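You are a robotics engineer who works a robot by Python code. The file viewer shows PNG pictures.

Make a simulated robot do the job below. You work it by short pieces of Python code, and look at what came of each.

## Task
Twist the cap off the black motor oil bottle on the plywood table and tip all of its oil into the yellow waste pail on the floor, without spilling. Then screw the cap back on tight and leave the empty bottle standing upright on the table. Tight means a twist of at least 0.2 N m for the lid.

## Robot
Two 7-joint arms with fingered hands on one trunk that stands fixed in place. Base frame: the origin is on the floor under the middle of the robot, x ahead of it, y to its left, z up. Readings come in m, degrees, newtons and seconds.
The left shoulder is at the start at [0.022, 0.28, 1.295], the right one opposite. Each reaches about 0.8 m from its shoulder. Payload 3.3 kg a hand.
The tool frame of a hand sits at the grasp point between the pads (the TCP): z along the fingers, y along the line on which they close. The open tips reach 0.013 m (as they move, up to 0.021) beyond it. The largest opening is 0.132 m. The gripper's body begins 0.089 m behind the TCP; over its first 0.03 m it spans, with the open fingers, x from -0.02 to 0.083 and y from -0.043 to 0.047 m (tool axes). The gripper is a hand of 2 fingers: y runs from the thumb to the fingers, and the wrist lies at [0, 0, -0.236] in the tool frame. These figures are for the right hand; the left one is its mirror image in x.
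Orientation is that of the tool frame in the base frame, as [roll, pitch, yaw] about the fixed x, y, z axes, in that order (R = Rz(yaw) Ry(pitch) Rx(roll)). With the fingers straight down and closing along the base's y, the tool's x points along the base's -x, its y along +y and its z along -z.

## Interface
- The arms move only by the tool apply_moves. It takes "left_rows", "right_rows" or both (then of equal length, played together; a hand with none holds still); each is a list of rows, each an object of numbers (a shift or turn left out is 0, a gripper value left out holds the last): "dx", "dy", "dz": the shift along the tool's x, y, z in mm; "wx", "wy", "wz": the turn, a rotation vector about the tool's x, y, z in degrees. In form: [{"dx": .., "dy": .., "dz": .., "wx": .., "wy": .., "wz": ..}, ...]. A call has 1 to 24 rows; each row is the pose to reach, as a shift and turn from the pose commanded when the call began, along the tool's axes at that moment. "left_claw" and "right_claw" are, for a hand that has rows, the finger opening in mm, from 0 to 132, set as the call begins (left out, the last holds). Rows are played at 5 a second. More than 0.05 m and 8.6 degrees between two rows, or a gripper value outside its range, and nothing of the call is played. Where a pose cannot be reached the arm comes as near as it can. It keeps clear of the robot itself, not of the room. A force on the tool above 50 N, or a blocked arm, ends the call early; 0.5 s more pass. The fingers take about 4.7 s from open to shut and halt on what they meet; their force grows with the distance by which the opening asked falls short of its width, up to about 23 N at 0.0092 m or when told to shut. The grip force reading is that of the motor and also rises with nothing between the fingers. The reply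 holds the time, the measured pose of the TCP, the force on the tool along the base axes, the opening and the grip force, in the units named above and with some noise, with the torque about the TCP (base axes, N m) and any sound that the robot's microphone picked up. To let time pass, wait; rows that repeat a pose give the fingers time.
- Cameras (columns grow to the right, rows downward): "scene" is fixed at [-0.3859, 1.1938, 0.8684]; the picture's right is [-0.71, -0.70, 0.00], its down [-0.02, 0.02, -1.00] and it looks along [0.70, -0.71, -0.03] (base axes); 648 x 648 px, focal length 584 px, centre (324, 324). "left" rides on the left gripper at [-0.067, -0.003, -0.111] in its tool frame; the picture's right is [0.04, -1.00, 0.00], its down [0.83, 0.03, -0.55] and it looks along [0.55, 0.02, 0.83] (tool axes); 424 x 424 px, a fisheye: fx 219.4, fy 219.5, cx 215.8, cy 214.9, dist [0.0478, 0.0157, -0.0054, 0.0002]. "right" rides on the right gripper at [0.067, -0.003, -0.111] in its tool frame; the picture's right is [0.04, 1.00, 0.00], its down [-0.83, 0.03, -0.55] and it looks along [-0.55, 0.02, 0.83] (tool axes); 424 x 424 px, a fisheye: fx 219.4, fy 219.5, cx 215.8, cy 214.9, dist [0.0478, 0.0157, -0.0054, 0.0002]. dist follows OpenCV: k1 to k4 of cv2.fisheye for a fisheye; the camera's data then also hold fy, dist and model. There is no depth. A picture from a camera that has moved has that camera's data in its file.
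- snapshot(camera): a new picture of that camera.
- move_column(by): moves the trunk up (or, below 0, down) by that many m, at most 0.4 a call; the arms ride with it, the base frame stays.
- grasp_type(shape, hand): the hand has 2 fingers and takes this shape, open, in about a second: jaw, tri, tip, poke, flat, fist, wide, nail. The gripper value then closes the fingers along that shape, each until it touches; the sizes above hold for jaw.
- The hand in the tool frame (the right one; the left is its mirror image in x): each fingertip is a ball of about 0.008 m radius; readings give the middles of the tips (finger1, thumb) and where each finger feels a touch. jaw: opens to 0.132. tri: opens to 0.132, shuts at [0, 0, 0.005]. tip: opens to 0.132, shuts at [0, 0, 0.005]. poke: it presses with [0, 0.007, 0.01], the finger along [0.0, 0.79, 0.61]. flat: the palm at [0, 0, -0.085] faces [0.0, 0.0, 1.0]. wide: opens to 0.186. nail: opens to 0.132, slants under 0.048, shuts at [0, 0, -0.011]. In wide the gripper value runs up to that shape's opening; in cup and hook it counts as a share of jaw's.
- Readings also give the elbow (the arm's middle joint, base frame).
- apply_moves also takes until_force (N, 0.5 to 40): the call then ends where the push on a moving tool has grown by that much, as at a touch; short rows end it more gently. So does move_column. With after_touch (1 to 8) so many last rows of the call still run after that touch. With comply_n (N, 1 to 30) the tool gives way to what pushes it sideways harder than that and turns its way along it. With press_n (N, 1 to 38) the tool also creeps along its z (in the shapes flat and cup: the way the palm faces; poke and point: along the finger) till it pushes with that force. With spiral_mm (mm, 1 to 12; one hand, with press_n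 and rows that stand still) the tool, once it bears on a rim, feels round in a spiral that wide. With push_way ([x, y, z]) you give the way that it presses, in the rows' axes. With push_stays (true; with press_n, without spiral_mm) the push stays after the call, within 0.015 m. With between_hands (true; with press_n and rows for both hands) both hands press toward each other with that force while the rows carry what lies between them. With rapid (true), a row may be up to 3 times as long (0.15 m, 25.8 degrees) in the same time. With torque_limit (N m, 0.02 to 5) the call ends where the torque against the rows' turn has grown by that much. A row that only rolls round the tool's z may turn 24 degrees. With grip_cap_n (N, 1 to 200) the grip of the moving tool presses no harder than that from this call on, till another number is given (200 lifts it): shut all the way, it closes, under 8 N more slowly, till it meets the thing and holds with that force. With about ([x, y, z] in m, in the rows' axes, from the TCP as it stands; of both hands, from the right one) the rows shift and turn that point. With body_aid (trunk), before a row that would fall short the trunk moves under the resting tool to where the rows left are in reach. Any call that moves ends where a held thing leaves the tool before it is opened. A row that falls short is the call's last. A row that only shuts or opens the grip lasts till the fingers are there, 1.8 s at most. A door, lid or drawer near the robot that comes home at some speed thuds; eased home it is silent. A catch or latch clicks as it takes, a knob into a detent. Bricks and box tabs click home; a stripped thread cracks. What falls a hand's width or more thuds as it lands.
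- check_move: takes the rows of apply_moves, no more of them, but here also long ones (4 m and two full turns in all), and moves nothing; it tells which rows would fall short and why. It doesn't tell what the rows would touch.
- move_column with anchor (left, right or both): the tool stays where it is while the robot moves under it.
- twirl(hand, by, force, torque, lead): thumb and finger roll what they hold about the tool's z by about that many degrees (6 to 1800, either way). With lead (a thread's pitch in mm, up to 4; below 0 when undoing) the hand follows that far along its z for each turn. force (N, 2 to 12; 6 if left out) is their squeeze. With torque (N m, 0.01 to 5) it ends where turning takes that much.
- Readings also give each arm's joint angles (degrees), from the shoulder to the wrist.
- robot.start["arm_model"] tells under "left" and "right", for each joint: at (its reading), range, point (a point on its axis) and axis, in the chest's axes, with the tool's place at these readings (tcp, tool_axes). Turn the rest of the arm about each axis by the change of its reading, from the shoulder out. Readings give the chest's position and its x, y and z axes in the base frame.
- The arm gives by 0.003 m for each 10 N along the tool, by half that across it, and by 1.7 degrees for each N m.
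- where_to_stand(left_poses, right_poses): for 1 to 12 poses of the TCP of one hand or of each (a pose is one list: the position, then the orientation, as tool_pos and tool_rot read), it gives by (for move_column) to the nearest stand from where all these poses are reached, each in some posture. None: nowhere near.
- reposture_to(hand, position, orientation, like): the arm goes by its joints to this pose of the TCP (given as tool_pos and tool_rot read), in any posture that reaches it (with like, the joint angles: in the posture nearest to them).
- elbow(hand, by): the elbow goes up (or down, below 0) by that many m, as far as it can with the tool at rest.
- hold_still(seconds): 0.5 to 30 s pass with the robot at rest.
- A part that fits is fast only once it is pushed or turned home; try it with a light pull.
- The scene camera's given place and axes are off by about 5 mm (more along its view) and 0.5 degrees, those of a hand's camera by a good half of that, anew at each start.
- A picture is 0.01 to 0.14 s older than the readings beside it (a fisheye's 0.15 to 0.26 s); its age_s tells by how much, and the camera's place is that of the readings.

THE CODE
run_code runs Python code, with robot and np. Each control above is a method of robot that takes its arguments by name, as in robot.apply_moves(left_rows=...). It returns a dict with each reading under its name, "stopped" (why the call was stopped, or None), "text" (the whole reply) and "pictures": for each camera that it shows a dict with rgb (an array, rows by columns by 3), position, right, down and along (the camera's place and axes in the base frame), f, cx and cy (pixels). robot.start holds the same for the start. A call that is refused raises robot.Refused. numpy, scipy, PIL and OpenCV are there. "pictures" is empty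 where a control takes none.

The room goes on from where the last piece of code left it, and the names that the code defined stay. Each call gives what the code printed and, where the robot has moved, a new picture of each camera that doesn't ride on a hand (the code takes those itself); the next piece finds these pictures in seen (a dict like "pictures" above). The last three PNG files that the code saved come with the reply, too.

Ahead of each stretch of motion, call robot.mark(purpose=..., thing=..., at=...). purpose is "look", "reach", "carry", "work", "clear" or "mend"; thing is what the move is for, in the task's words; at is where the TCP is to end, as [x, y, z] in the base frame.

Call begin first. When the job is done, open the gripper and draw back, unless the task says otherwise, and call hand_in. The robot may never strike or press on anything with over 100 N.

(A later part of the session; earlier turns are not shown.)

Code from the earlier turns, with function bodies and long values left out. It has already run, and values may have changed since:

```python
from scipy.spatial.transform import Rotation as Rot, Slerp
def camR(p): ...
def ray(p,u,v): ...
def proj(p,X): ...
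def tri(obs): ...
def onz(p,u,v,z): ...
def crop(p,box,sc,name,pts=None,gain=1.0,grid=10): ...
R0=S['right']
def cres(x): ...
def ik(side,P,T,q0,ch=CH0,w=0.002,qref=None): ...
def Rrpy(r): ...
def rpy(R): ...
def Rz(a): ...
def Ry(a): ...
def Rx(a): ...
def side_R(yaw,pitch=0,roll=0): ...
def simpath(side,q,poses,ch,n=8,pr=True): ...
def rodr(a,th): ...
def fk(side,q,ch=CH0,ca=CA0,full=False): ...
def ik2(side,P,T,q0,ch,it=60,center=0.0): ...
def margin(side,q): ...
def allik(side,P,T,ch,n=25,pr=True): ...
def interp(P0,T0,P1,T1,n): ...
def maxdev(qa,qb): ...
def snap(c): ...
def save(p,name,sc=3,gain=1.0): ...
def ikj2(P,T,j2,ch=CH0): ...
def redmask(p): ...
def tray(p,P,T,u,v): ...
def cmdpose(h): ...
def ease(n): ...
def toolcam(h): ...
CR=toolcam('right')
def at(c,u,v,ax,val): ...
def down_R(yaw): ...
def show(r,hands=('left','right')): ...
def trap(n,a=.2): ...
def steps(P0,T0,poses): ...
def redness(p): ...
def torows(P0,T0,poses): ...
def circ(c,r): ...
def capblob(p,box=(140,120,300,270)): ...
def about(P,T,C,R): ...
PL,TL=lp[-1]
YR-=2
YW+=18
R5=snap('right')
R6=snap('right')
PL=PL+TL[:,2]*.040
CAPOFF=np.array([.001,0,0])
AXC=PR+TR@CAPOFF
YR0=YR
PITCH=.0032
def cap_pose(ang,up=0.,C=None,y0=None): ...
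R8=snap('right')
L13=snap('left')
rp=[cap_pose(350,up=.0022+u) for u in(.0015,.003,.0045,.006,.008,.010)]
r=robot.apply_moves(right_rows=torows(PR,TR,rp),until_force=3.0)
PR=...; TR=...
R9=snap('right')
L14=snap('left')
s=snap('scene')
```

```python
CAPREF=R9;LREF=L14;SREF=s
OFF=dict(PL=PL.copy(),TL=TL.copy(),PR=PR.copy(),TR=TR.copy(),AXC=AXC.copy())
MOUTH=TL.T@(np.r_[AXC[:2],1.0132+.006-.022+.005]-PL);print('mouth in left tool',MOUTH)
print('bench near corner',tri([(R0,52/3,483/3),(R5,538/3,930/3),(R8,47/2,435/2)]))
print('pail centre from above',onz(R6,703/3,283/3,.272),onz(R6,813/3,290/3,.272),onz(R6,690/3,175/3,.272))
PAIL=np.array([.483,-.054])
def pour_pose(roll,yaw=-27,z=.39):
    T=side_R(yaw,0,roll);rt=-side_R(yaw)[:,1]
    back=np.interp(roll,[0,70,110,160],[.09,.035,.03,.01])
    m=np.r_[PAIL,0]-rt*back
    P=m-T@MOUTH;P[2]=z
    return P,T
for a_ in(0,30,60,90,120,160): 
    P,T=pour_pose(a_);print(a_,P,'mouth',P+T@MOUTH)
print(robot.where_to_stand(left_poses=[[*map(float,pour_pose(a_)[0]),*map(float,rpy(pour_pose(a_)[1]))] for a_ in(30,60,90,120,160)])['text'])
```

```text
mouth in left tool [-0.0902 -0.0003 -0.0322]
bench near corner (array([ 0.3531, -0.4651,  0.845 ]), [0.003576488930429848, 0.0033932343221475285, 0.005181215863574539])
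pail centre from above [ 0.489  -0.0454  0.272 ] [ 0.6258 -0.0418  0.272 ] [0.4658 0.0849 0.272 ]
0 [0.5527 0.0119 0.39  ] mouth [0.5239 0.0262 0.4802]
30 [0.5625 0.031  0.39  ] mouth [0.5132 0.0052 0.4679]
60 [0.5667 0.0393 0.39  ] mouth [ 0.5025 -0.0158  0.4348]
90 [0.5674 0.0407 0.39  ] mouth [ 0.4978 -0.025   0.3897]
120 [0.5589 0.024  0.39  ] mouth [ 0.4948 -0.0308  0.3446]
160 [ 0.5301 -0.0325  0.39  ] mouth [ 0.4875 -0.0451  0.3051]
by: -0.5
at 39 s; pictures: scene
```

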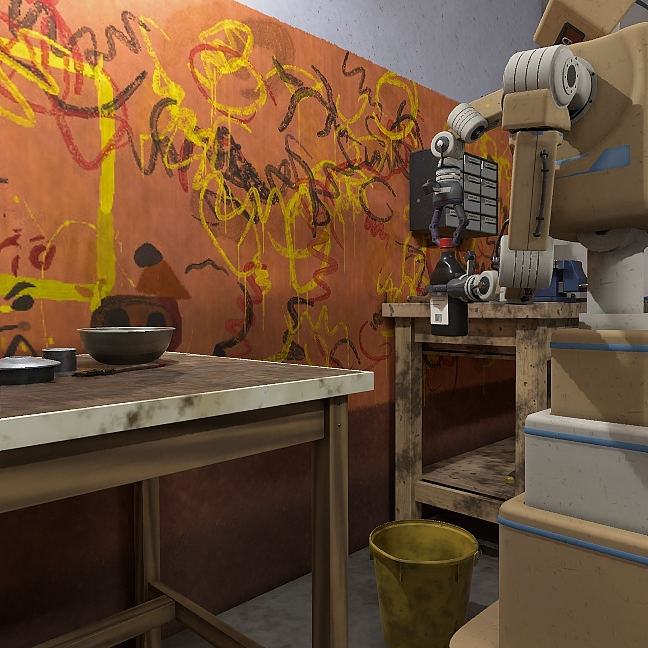

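```python
PAIL=np.array([.485,-.051])
Pq,Tq=pour_pose(0)
robot.mark(purpose='carry',thing='black motor oil bottle to the yellow waste pail',at=[float(Pq[0]),float(Pq[1]),.44])
E=np.r_[Pq[:2],.892];c=PL+[.01,.01,-.02]
lp=[((1-s)**2*PL+2*s*(1-s)*c+s*s*E,TL) for s in ease(8)]
r=robot.apply_moves(left_rows=torows(PL,TL,lp));PL,TL=lp[-1];print(r['stopped'],r['left_wrist_force'],r['left_moment'])
R10=snap('right');save(R10,'r0.png',sc=3,gain=1.5);print(capblob(R10))
if not r['stopped']:
    r=robot.move_column(by=-0.4);show(r)
R11=snap('right');L15=snap('left');save(R11,'r.png',sc=2,gain=1.5);save(L15,'l.png',sc=2,gain=1.5);print(capblob(R11))
```

```text
None [-0.2, 0.2, 0.2] [-0.01, -0.13, -0.02]
(array([ 185,  163,   67,   75, 3918], dtype=int32), array([218.0133, 200.254 ]))
t: 46.7
left_tool_pos: [0.5533, 0.0137, 0.4925]
left_tool_rot: [-19.7, 89.7, -46.6]
left_wrist_force: [0.0, 0.3, 1.2]
left_moment: [-0.06, -0.1, -0.01]
left_width: 0.0471
left_grasp_force: 23.1
left_fingertips: [[0.0, 0.0319, 0.0047], [-0.0002, -0.0298, 0.0036]]
left_touch: [[0.0001, 0.0283, 0.0032], [-0.0004, -0.0261, 0.0001]]
left_joint angles: [15.2, -7.1, -22.8, 85.7, -4.2, 2.8, 82.7]
left_elbow: [0.0987, 0.2347, 0.5362]
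right_tool_pos: [0.4201, -0.0712, 0.6278]
right_tool_rot: [-179.9, 0.1, 79.9]
right_wrist_force: [0.0, 0.5, 0.1]
right_moment: [-0.02, -0.01, 0.02]
right_width: 0.0348
right_grasp_force: 22.8
right_fingertips: [[0.0003, 0.0252, 0.0053], [-0.0002, -0.0237, 0.0041]]
right_touch: [[0.0011, 0.0201, 0.005], [0.0017, -0.0193, 0.0045]]
right_joint angles: [151.0, -2.8, -126.1, 98.3, -45.7, 38.8, -157.6]
right_elbow: [0.2975, -0.2422, 1.0137]
trunk travel left (down, up): [-0.109, 0.651]
chest position: [0.0643, 0.0001, 0.8282]
chest axes: [[0.9572, 0.0, -0.2894], [0.0, 1.0, -0.0001], [0.2894, 0.0001, 0.9572]]
(array([ 186,  163,   67,   74, 3894], dtype=int32), array([218.7298, 200.3634]))
at 47 s; pictures: scene, r0.png, r.png, l.png
```

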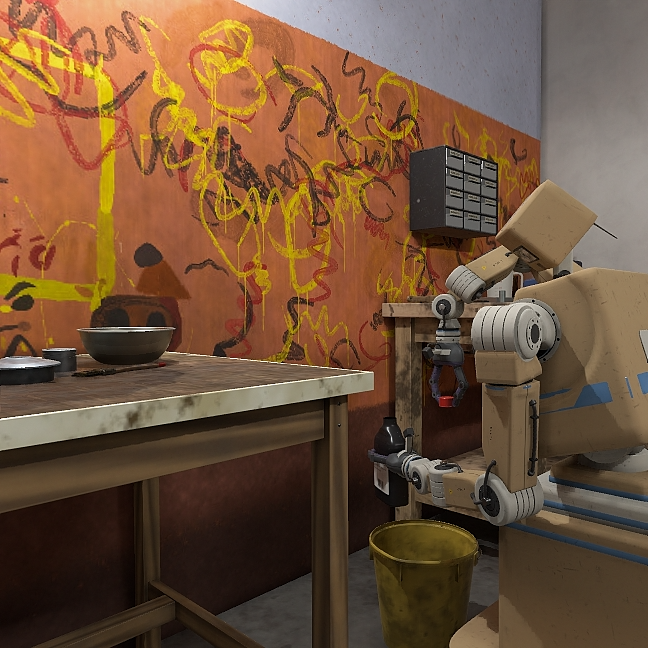

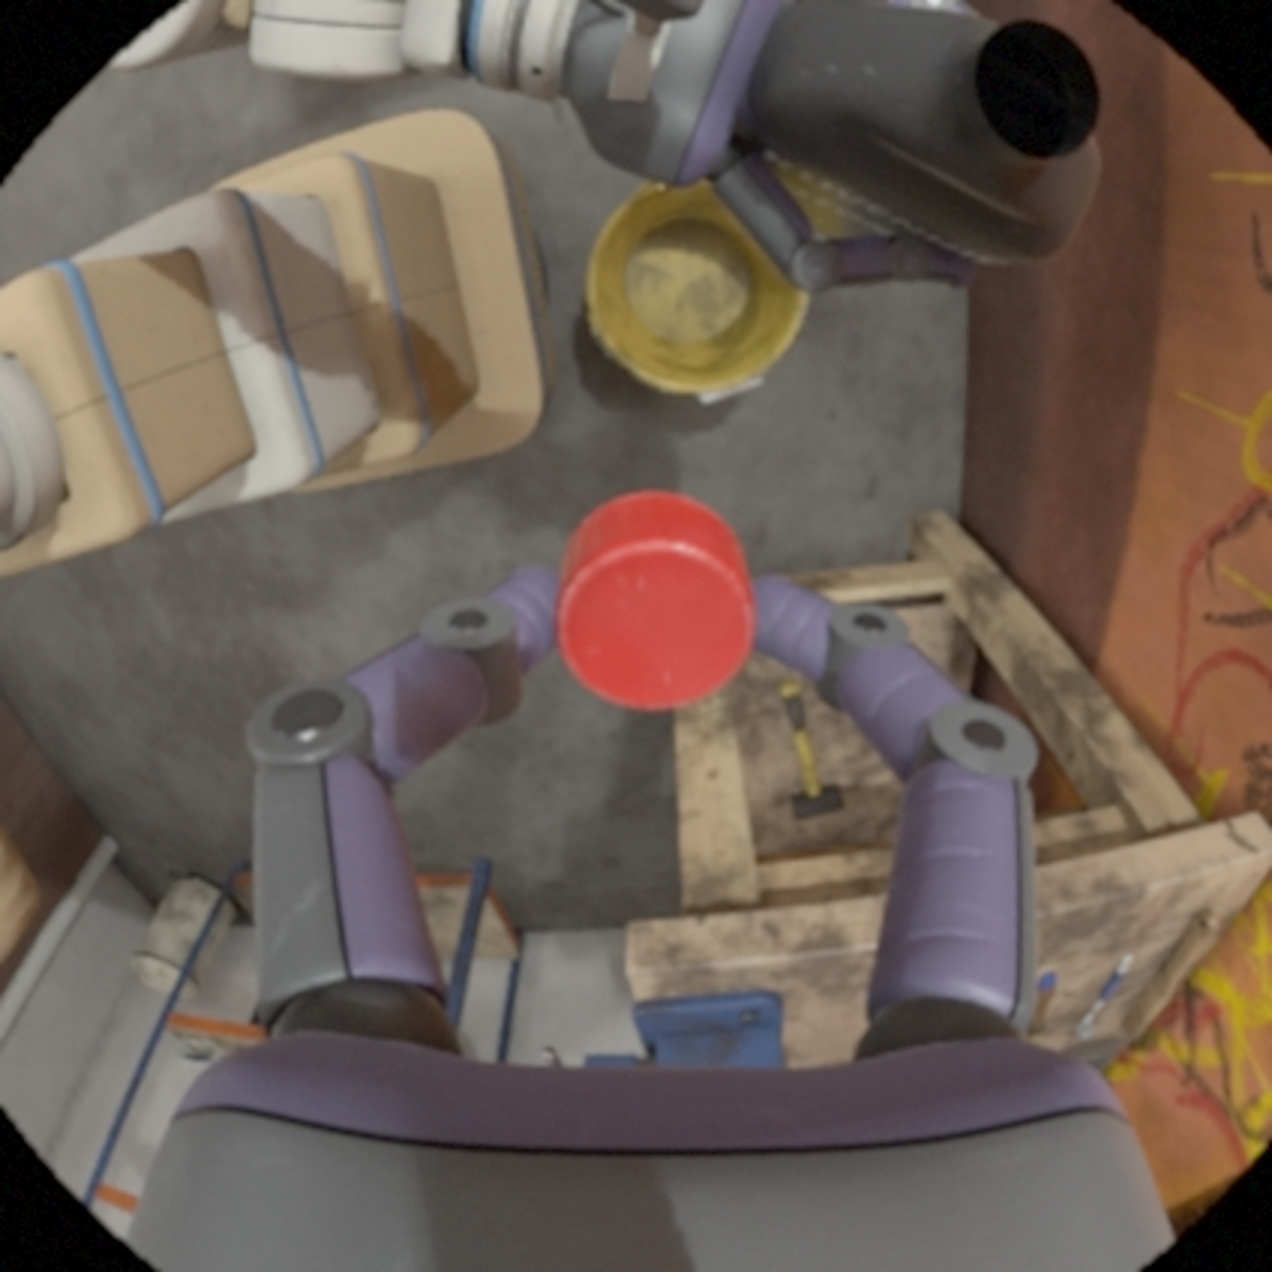

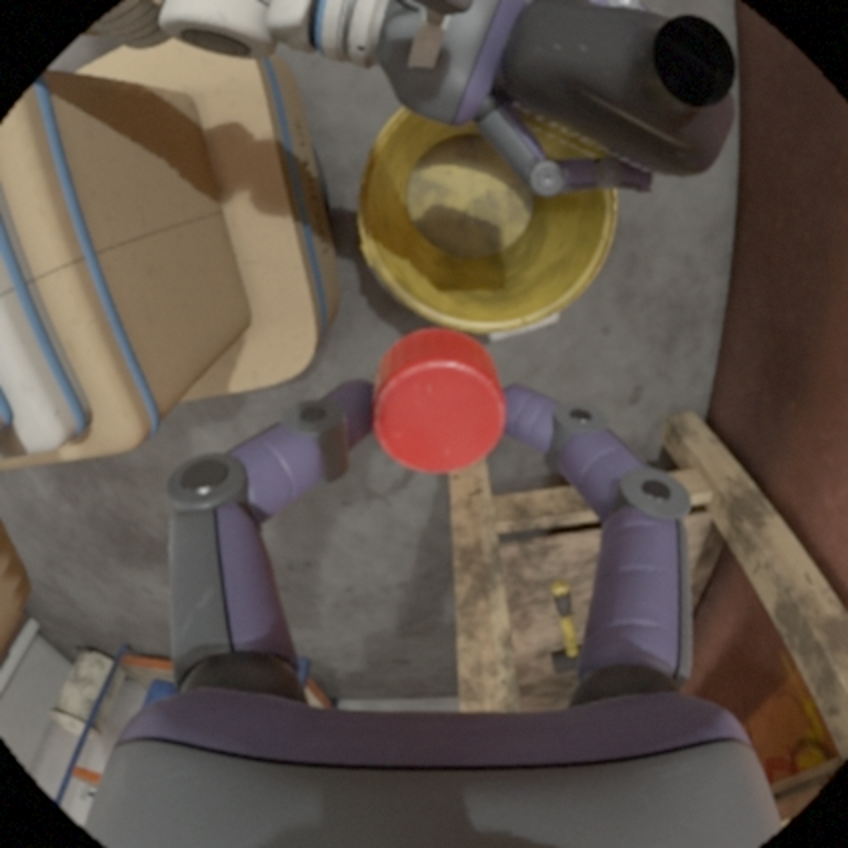

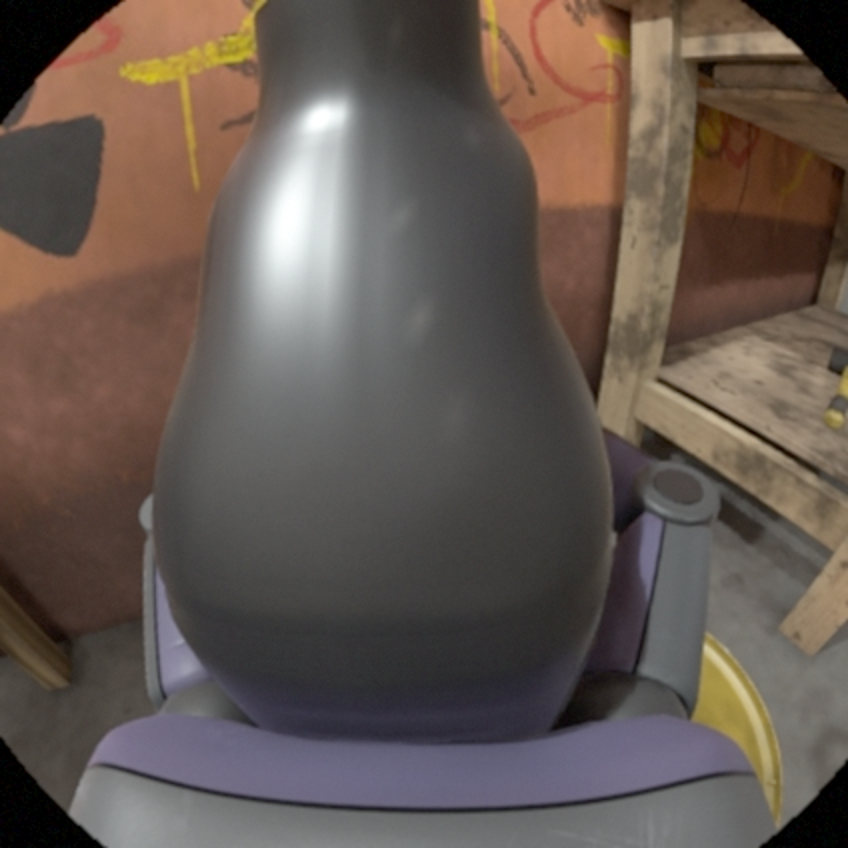

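```python
pts=np.array([onz(R11,u/2,v/2,.272) for u,v in[(358,212),(368,155),(398,110),(378,282),(420,316),(490,335),(550,318),(598,274),(617,215)]])
A=np.c_[2*pts[:,:2],np.ones(len(pts))];x=np.linalg.lstsq(A,(pts[:,:2]**2).sum(1),rcond=None)[0];print('pail',x[:2],np.sqrt(x[2]+x[0]**2+x[1]**2))
PL,TL=cmdpose('left');PR,TR=cmdpose('right');print(PL,np.degrees(Rot.from_matrix(TL@side_R(-27).T).as_rotvec()),PR,rpy(TR))
def pz(a,zl): return np.interp(a,[0,70,120,165],[PL[2],zl,zl,max(zl,.395)])
for zl in(.40,.385):
    rows=torows(PL,TL,[pour_pose(a,z=pz(a,zl)) for a in np.linspace(7,165,24)])
    print(zl,robot.check_move(left_rows=rows)['text'])
```

```text
pail [ 0.4813 -0.0591] 0.1370726050212355
[0.5545 0.0139 0.4919] [ 0.0159 -0.      0.0079] [ 0.4214 -0.0729  0.6292] [180.       0.      79.9791]
0.4 every row is in reach
left fingertips at the last pose, as now bent (base frame): [[0.519, -0.066, 0.408], [0.545, -0.012, 0.392]]
0.385 left hand would fall short: row 24 (row 24: the arm would meet the robot's body; short by 0.009 m and 6.0 degrees; the last pose is in reach with the trunk moved by -0.05 m; with body_aid the robot looks for a place from which the rows are in reach)
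left fingertips at the last pose, as now bent (base frame): [[0.519, -0.066, 0.403], [0.545, -0.012, 0.387]]
at 47 s; pictures: scene
```

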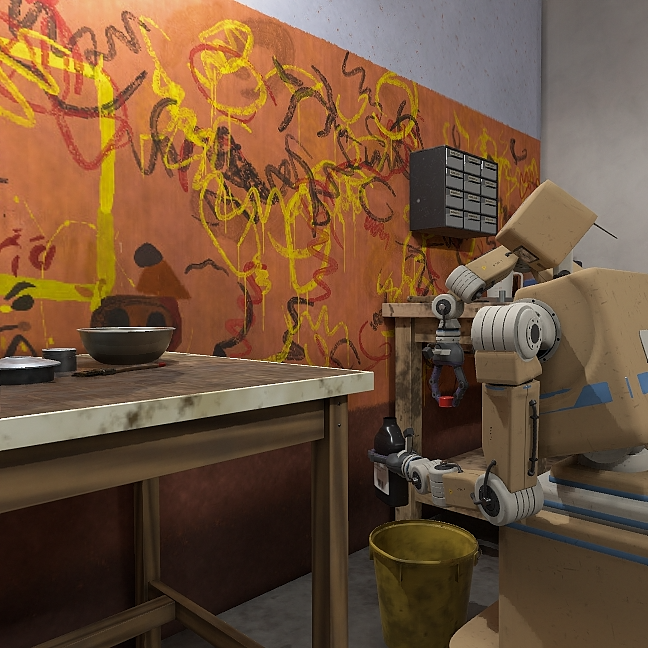

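```python
PAIL=np.array([.483,-.056]);ZUP=PL[2];UP=(PL.copy(),TL.copy())
def pp(a):
    return pour_pose(a,yaw=np.interp(a,[0,90,165],[-27,-30,-35]),z=np.interp(a,[0,70,120,165],[ZUP,.388,.388,.395]))
c=robot.check_move(left_rows=torows(PL,TL,[pp(a) for a in np.linspace(7,168,24)]));print(c['text'])
angs=[2,7,14,22,30,38,46,53,59,64,68,71,73.5,75.5,77.5,79.5,81,82.5,84,85.5,87,88.5,90,91.5]
lp=[pp(a) for a in angs];print(steps(PL,TL,lp))
def look(tag=''):
    global Rn,Ln,Sn
    Rn=snap('right');Ln=snap('left');Sn=snap('scene')
    crop(Rn,(140,0,380,240),5,'r.png',gain=1.4,grid=0);save(Ln,'l.png',sc=2,gain=1.4);crop(Sn,(340,420,520,620),6,'b.png',gain=1.6,grid=0)
if c['text'].startswith('every row'):
    robot.mark(purpose='work',thing='tip the oil into the yellow waste pail',at=list(map(float,pp(160)[0])))
    r=robot.apply_moves(left_rows=torows(PL,TL,lp));show(r,['left']);PL,TL=lp[-1];look()
```

```text
every row is in reach
left fingertips at the last pose, as now bent (base frame): [[0.512, -0.079, 0.402], [0.546, -0.029, 0.389]]
(np.float64(0.013102748645233692), np.float64(8.00443599165718))
t: 52.5
left_tool_pos: [0.5709, 0.0335, 0.3873]
left_tool_rot: [90.0, -1.1, 59.9]
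left_wrist_force: [0.0, -0.5, 0.3]
left_moment: [-0.11, -0.04, 0.03]
left_width: 0.0471
left_grasp_force: 22.8
left_fingertips: [[0.0, 0.0319, 0.0047], [0.0003, -0.0312, 0.0041]]
left_touch: [[0.0005, 0.0281, 0.0036], [-0.0002, -0.0269, 0.0003]]
left_joint angles: [32.7, 0.3, -45.7, 46.5, 16.2, 28.6, 18.6]
left_elbow: [0.1786, 0.2634, 0.5477]
left joints allow a turn about the tool's z of: [240.0, -150.0]
trunk travel left (down, up): [-0.109, 0.651]
chest position: [0.0646, 0.0003, 0.8281]
chest axes: [[0.9571, -0.0001, -0.2898], [0.0, 1.0, -0.0003], [0.2898, 0.0003, 0.9571]]
at 53 s; pictures: scene, r.png, l.png, b.png
```

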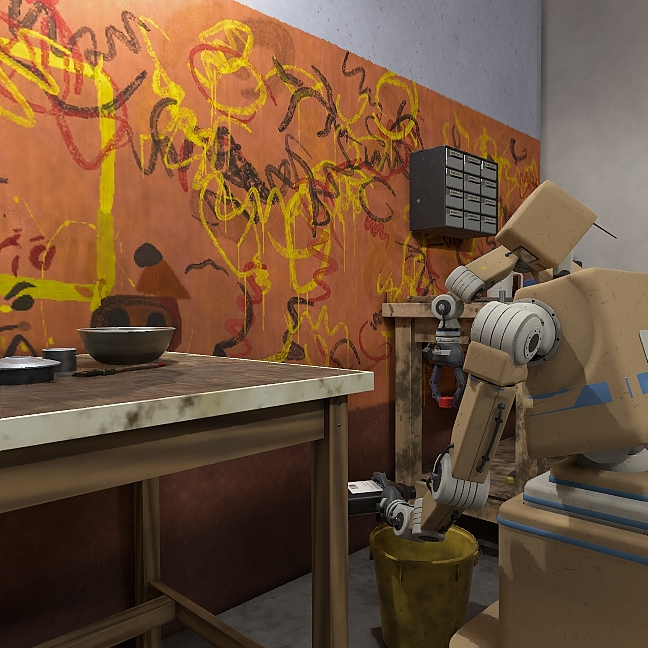

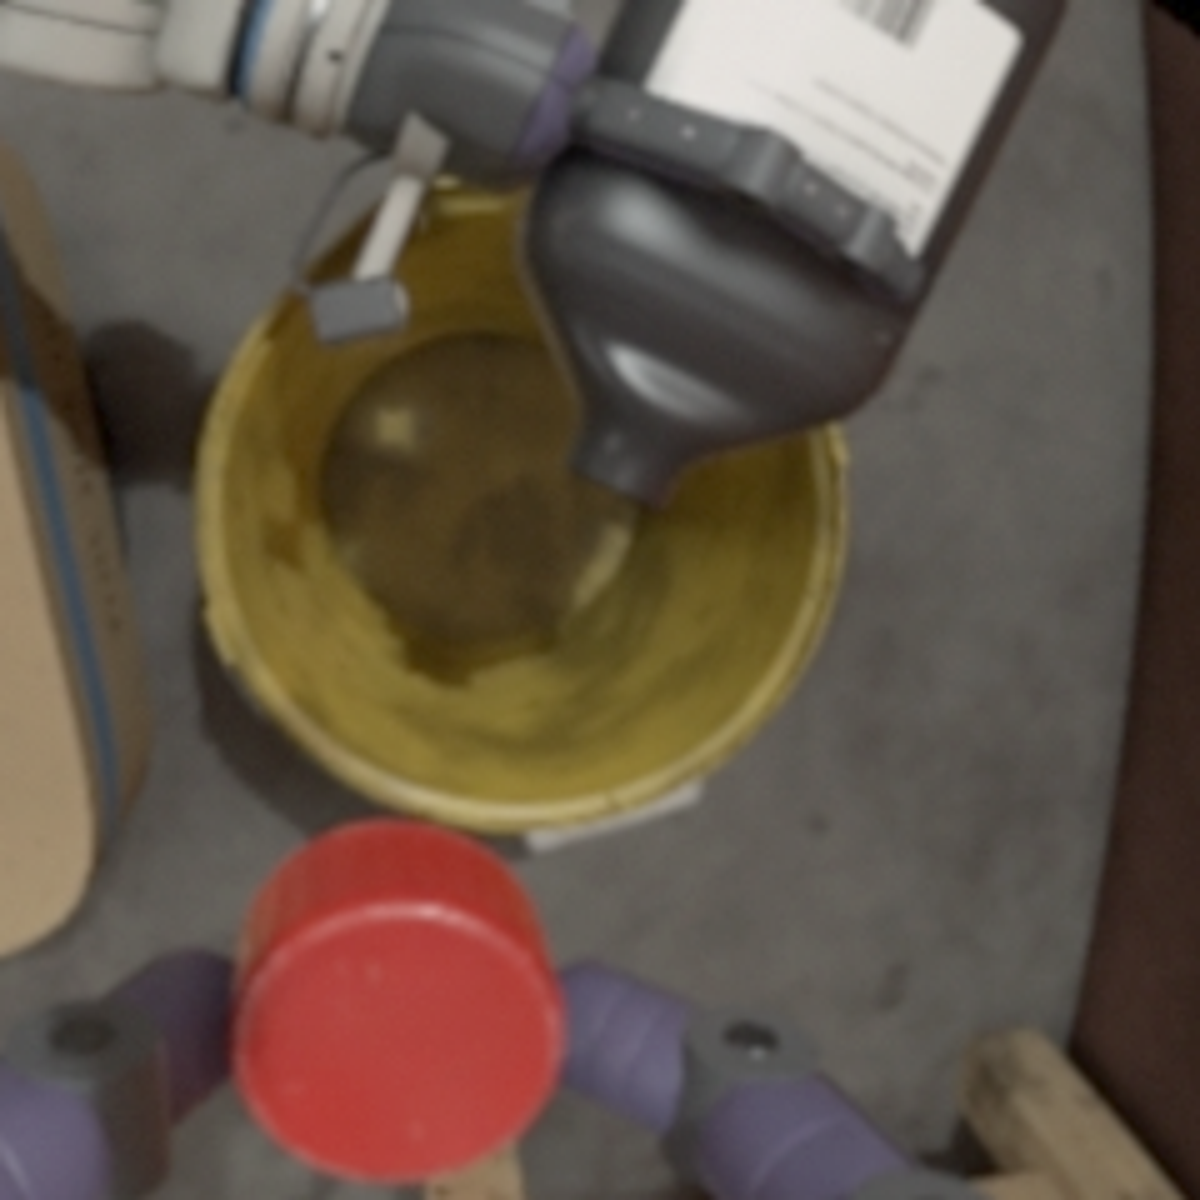

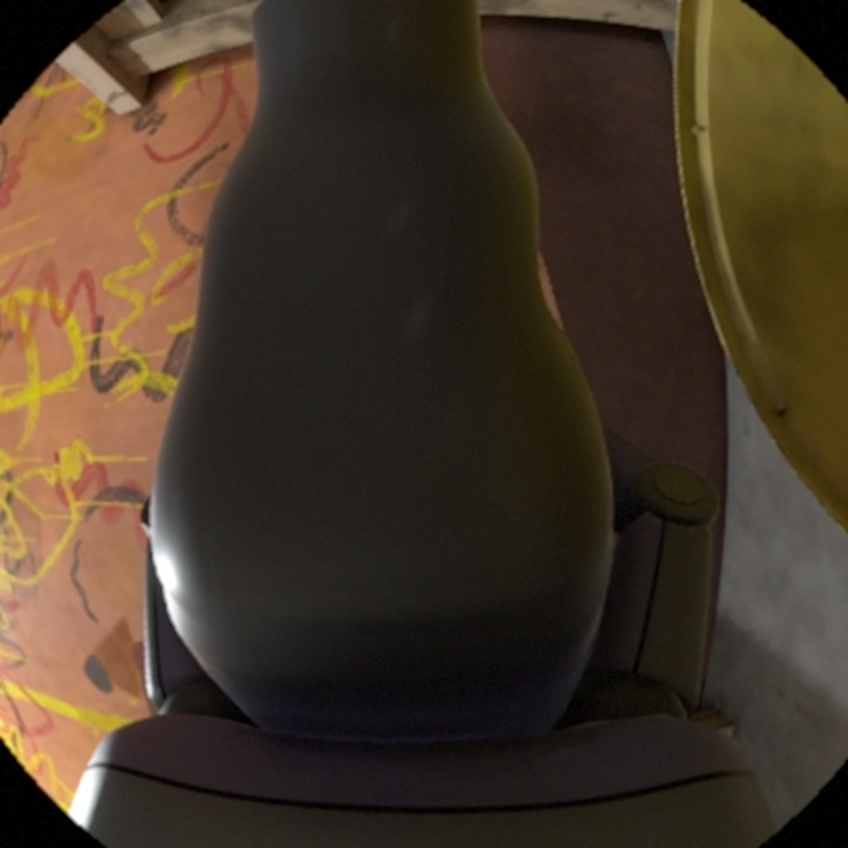

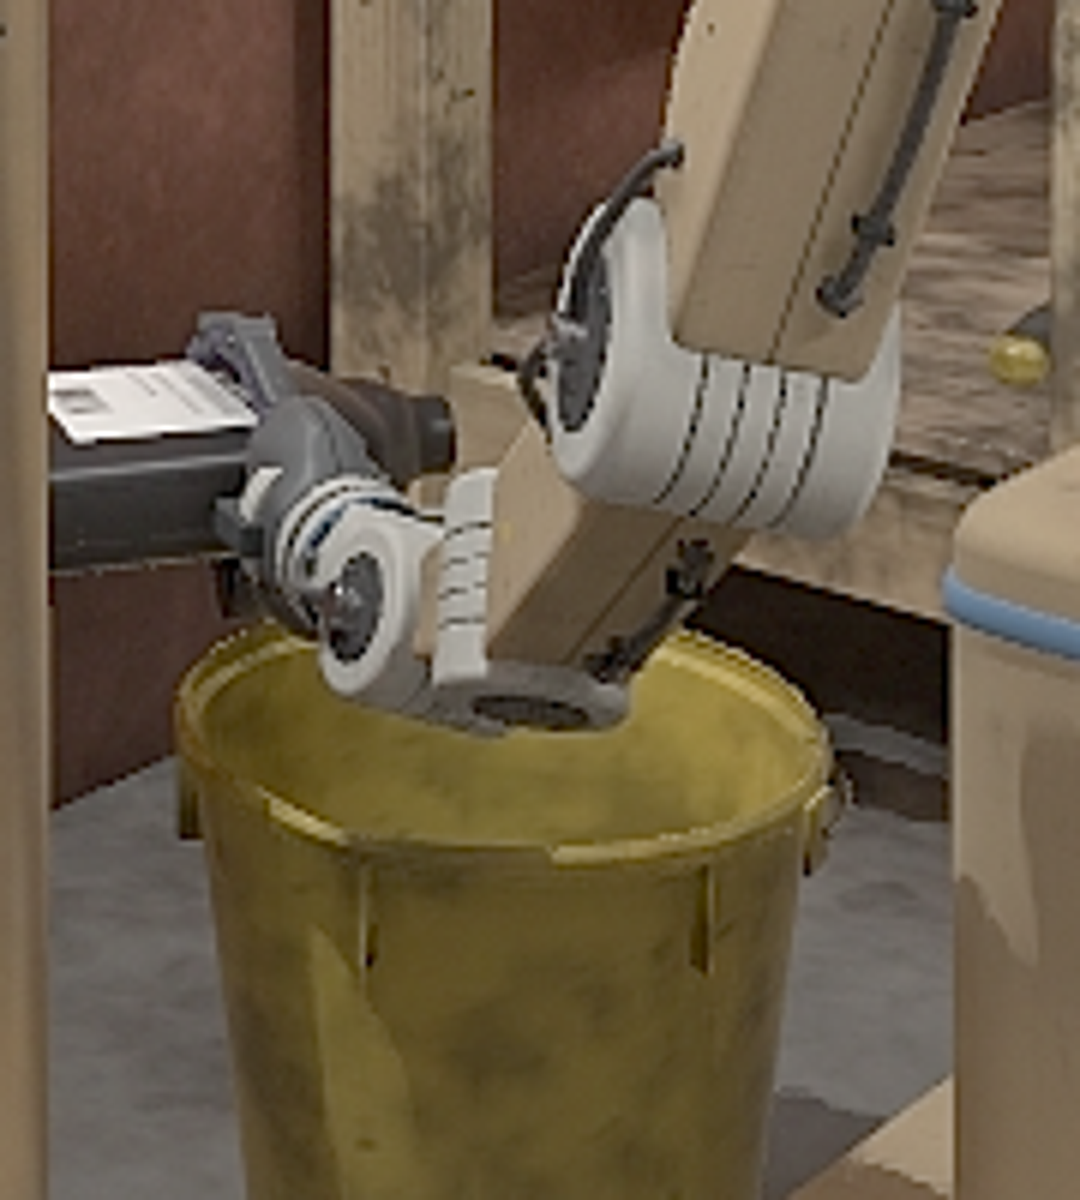

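```python
lp=[pp(a) for a in np.linspace(92.6,109,16)]
r=robot.apply_moves(left_rows=torows(PL,TL,lp));show(r,['left']);PL,TL=lp[-1];look()
```

```text
t: 56.8
left_tool_pos: [0.5704, 0.0267, 0.3875]
left_tool_rot: [90.1, -18.8, 58.9]
left_wrist_force: [0.3, 0.3, 1.1]
left_moment: [0.03, -0.03, 0.03]
left_width: 0.0469
left_grasp_force: 23.2
left_fingertips: [[0.0, 0.0319, 0.0047], [0.0003, -0.0312, 0.0041]]
left_touch: [[0.0003, 0.0287, 0.0024], [-0.0005, -0.027, 0.0]]
left_joint angles: [34.4, 0.4, -51.5, 44.8, 21.0, 27.9, 6.1]
left_elbow: [0.1859, 0.2633, 0.5502]
left joints allow a turn about the tool's z of: [220.0, -170.0]
trunk travel left (down, up): [-0.109, 0.651]
chest position: [0.0645, 0.0002, 0.8281]
chest axes: [[0.9571, -0.0001, -0.2897], [0.0, 1.0, -0.0003], [0.2897, 0.0003, 0.9571]]
at 57 s; pictures: scene, r.png, l.png, b.png
```

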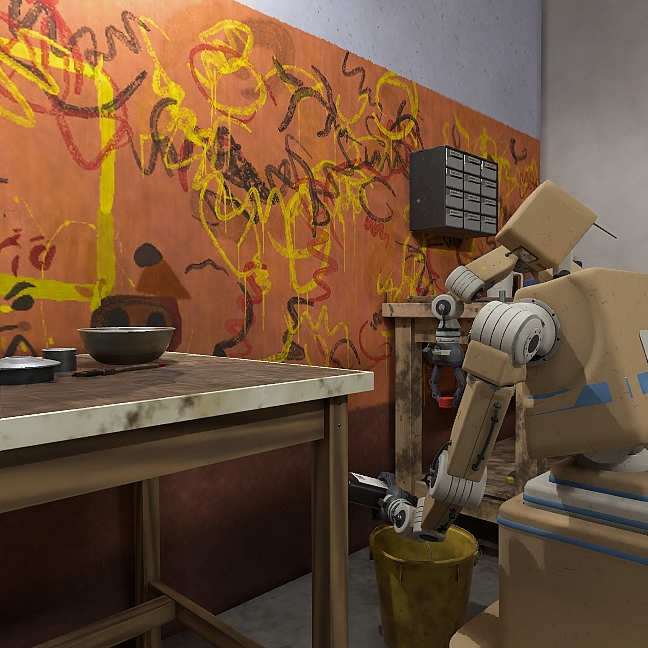

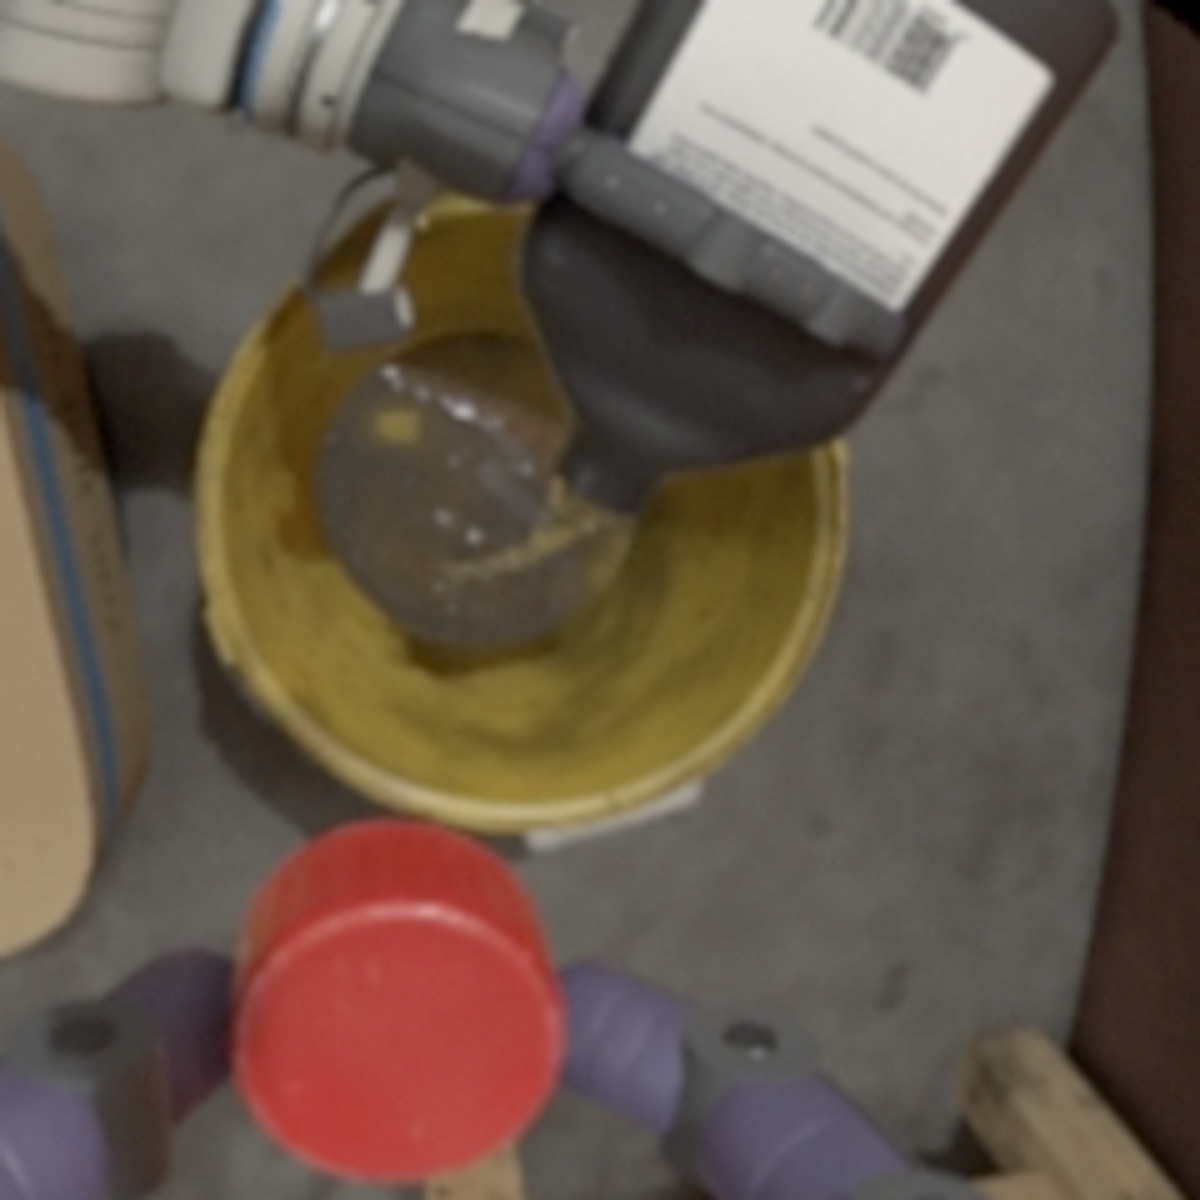

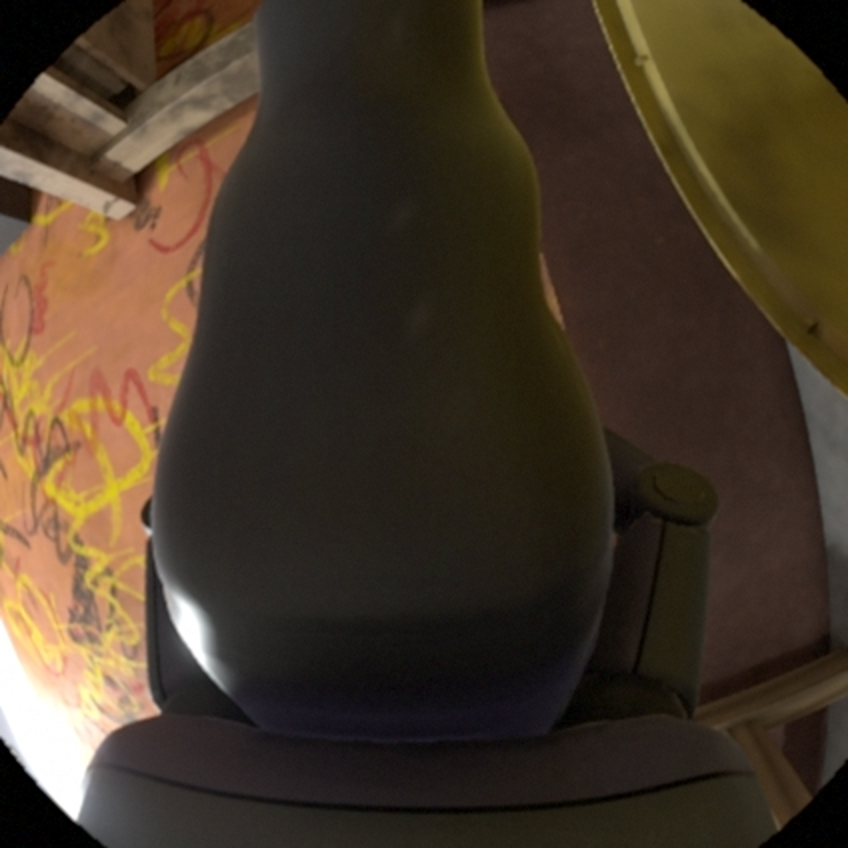

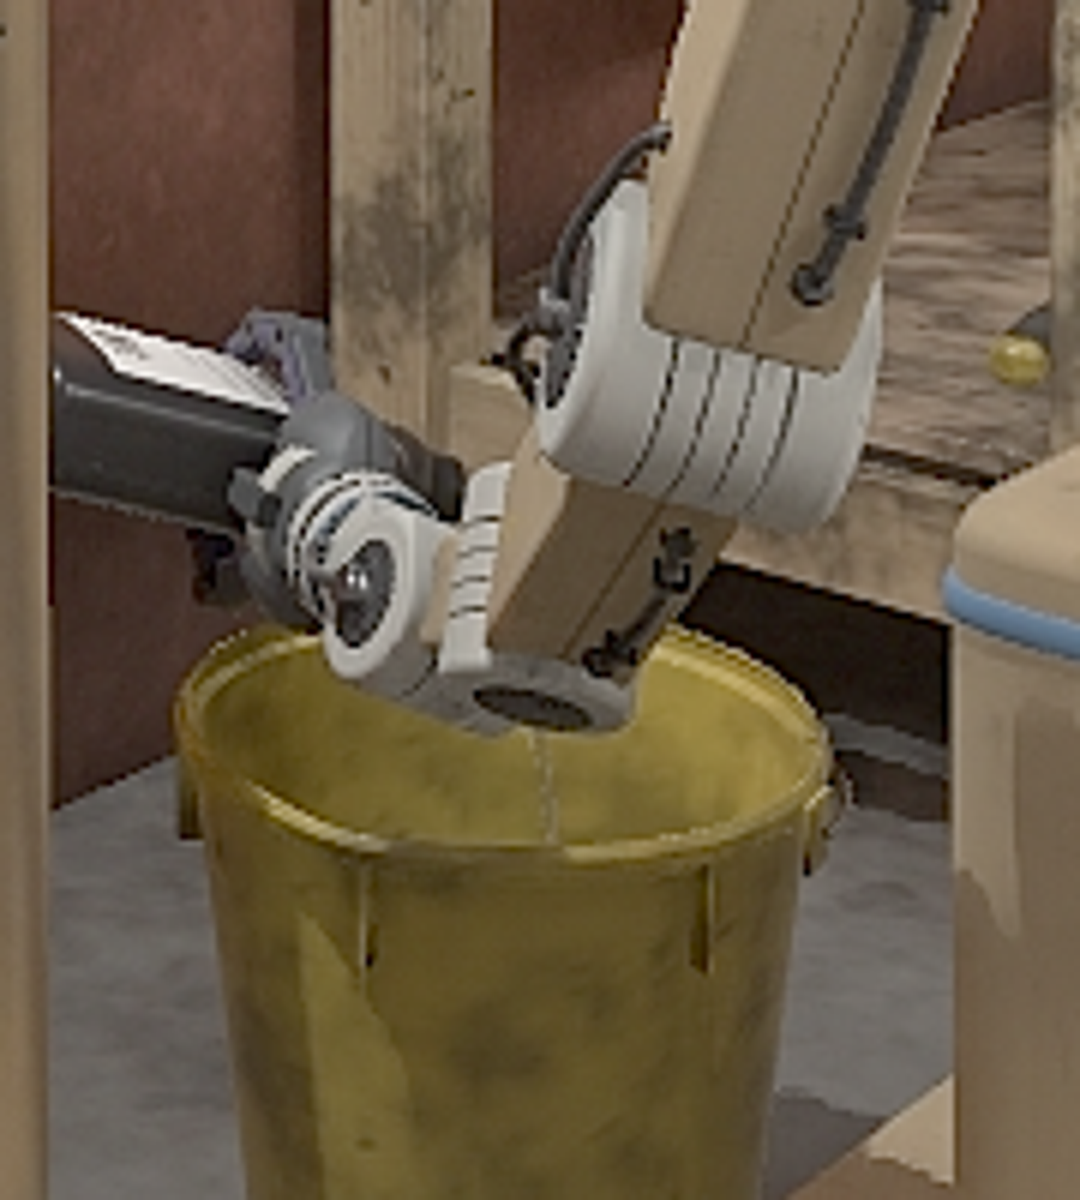

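```python
lp=[pp(a) for a in 109+np.cumsum(np.linspace(.5,1.6,24))]
r=robot.apply_moves(left_rows=torows(PL,TL,lp));show(r,['left']);PL,TL=lp[-1];A_=109+np.linspace(.5,1.6,24).sum();print(A_);look()
```

```text
t: 64.4
left_tool_pos: [0.5555, -0.002, 0.3898]
left_tool_rot: [89.9, -44.1, 57.3]
left_wrist_force: [0.1, -0.2, 0.0]
left_moment: [-0.02, -0.04, 0.01]
left_width: 0.0469
left_grasp_force: 22.8
left_fingertips: [[0.0, 0.0319, 0.0047], [0.0003, -0.0312, 0.0041]]
left_touch: [[0.0004, 0.0281, 0.0039], [0.0006, -0.0275, -0.0002]]
left_joint angles: [35.6, -1.1, -60.8, 43.1, 28.8, 25.7, -13.1]
left_elbow: [0.1856, 0.2472, 0.5504]
left joints allow a turn about the tool's z of: [120.0, -140.0]
trunk travel left (down, up): [-0.109, 0.651]
chest position: [0.0644, 0.0001, 0.8281]
chest axes: [[0.9571, 0.0, -0.2896], [0.0, 1.0, -0.0001], [0.2896, 0.0001, 0.9571]]
134.2
at 65 s; pictures: scene, r.png, l.png, b.png
```

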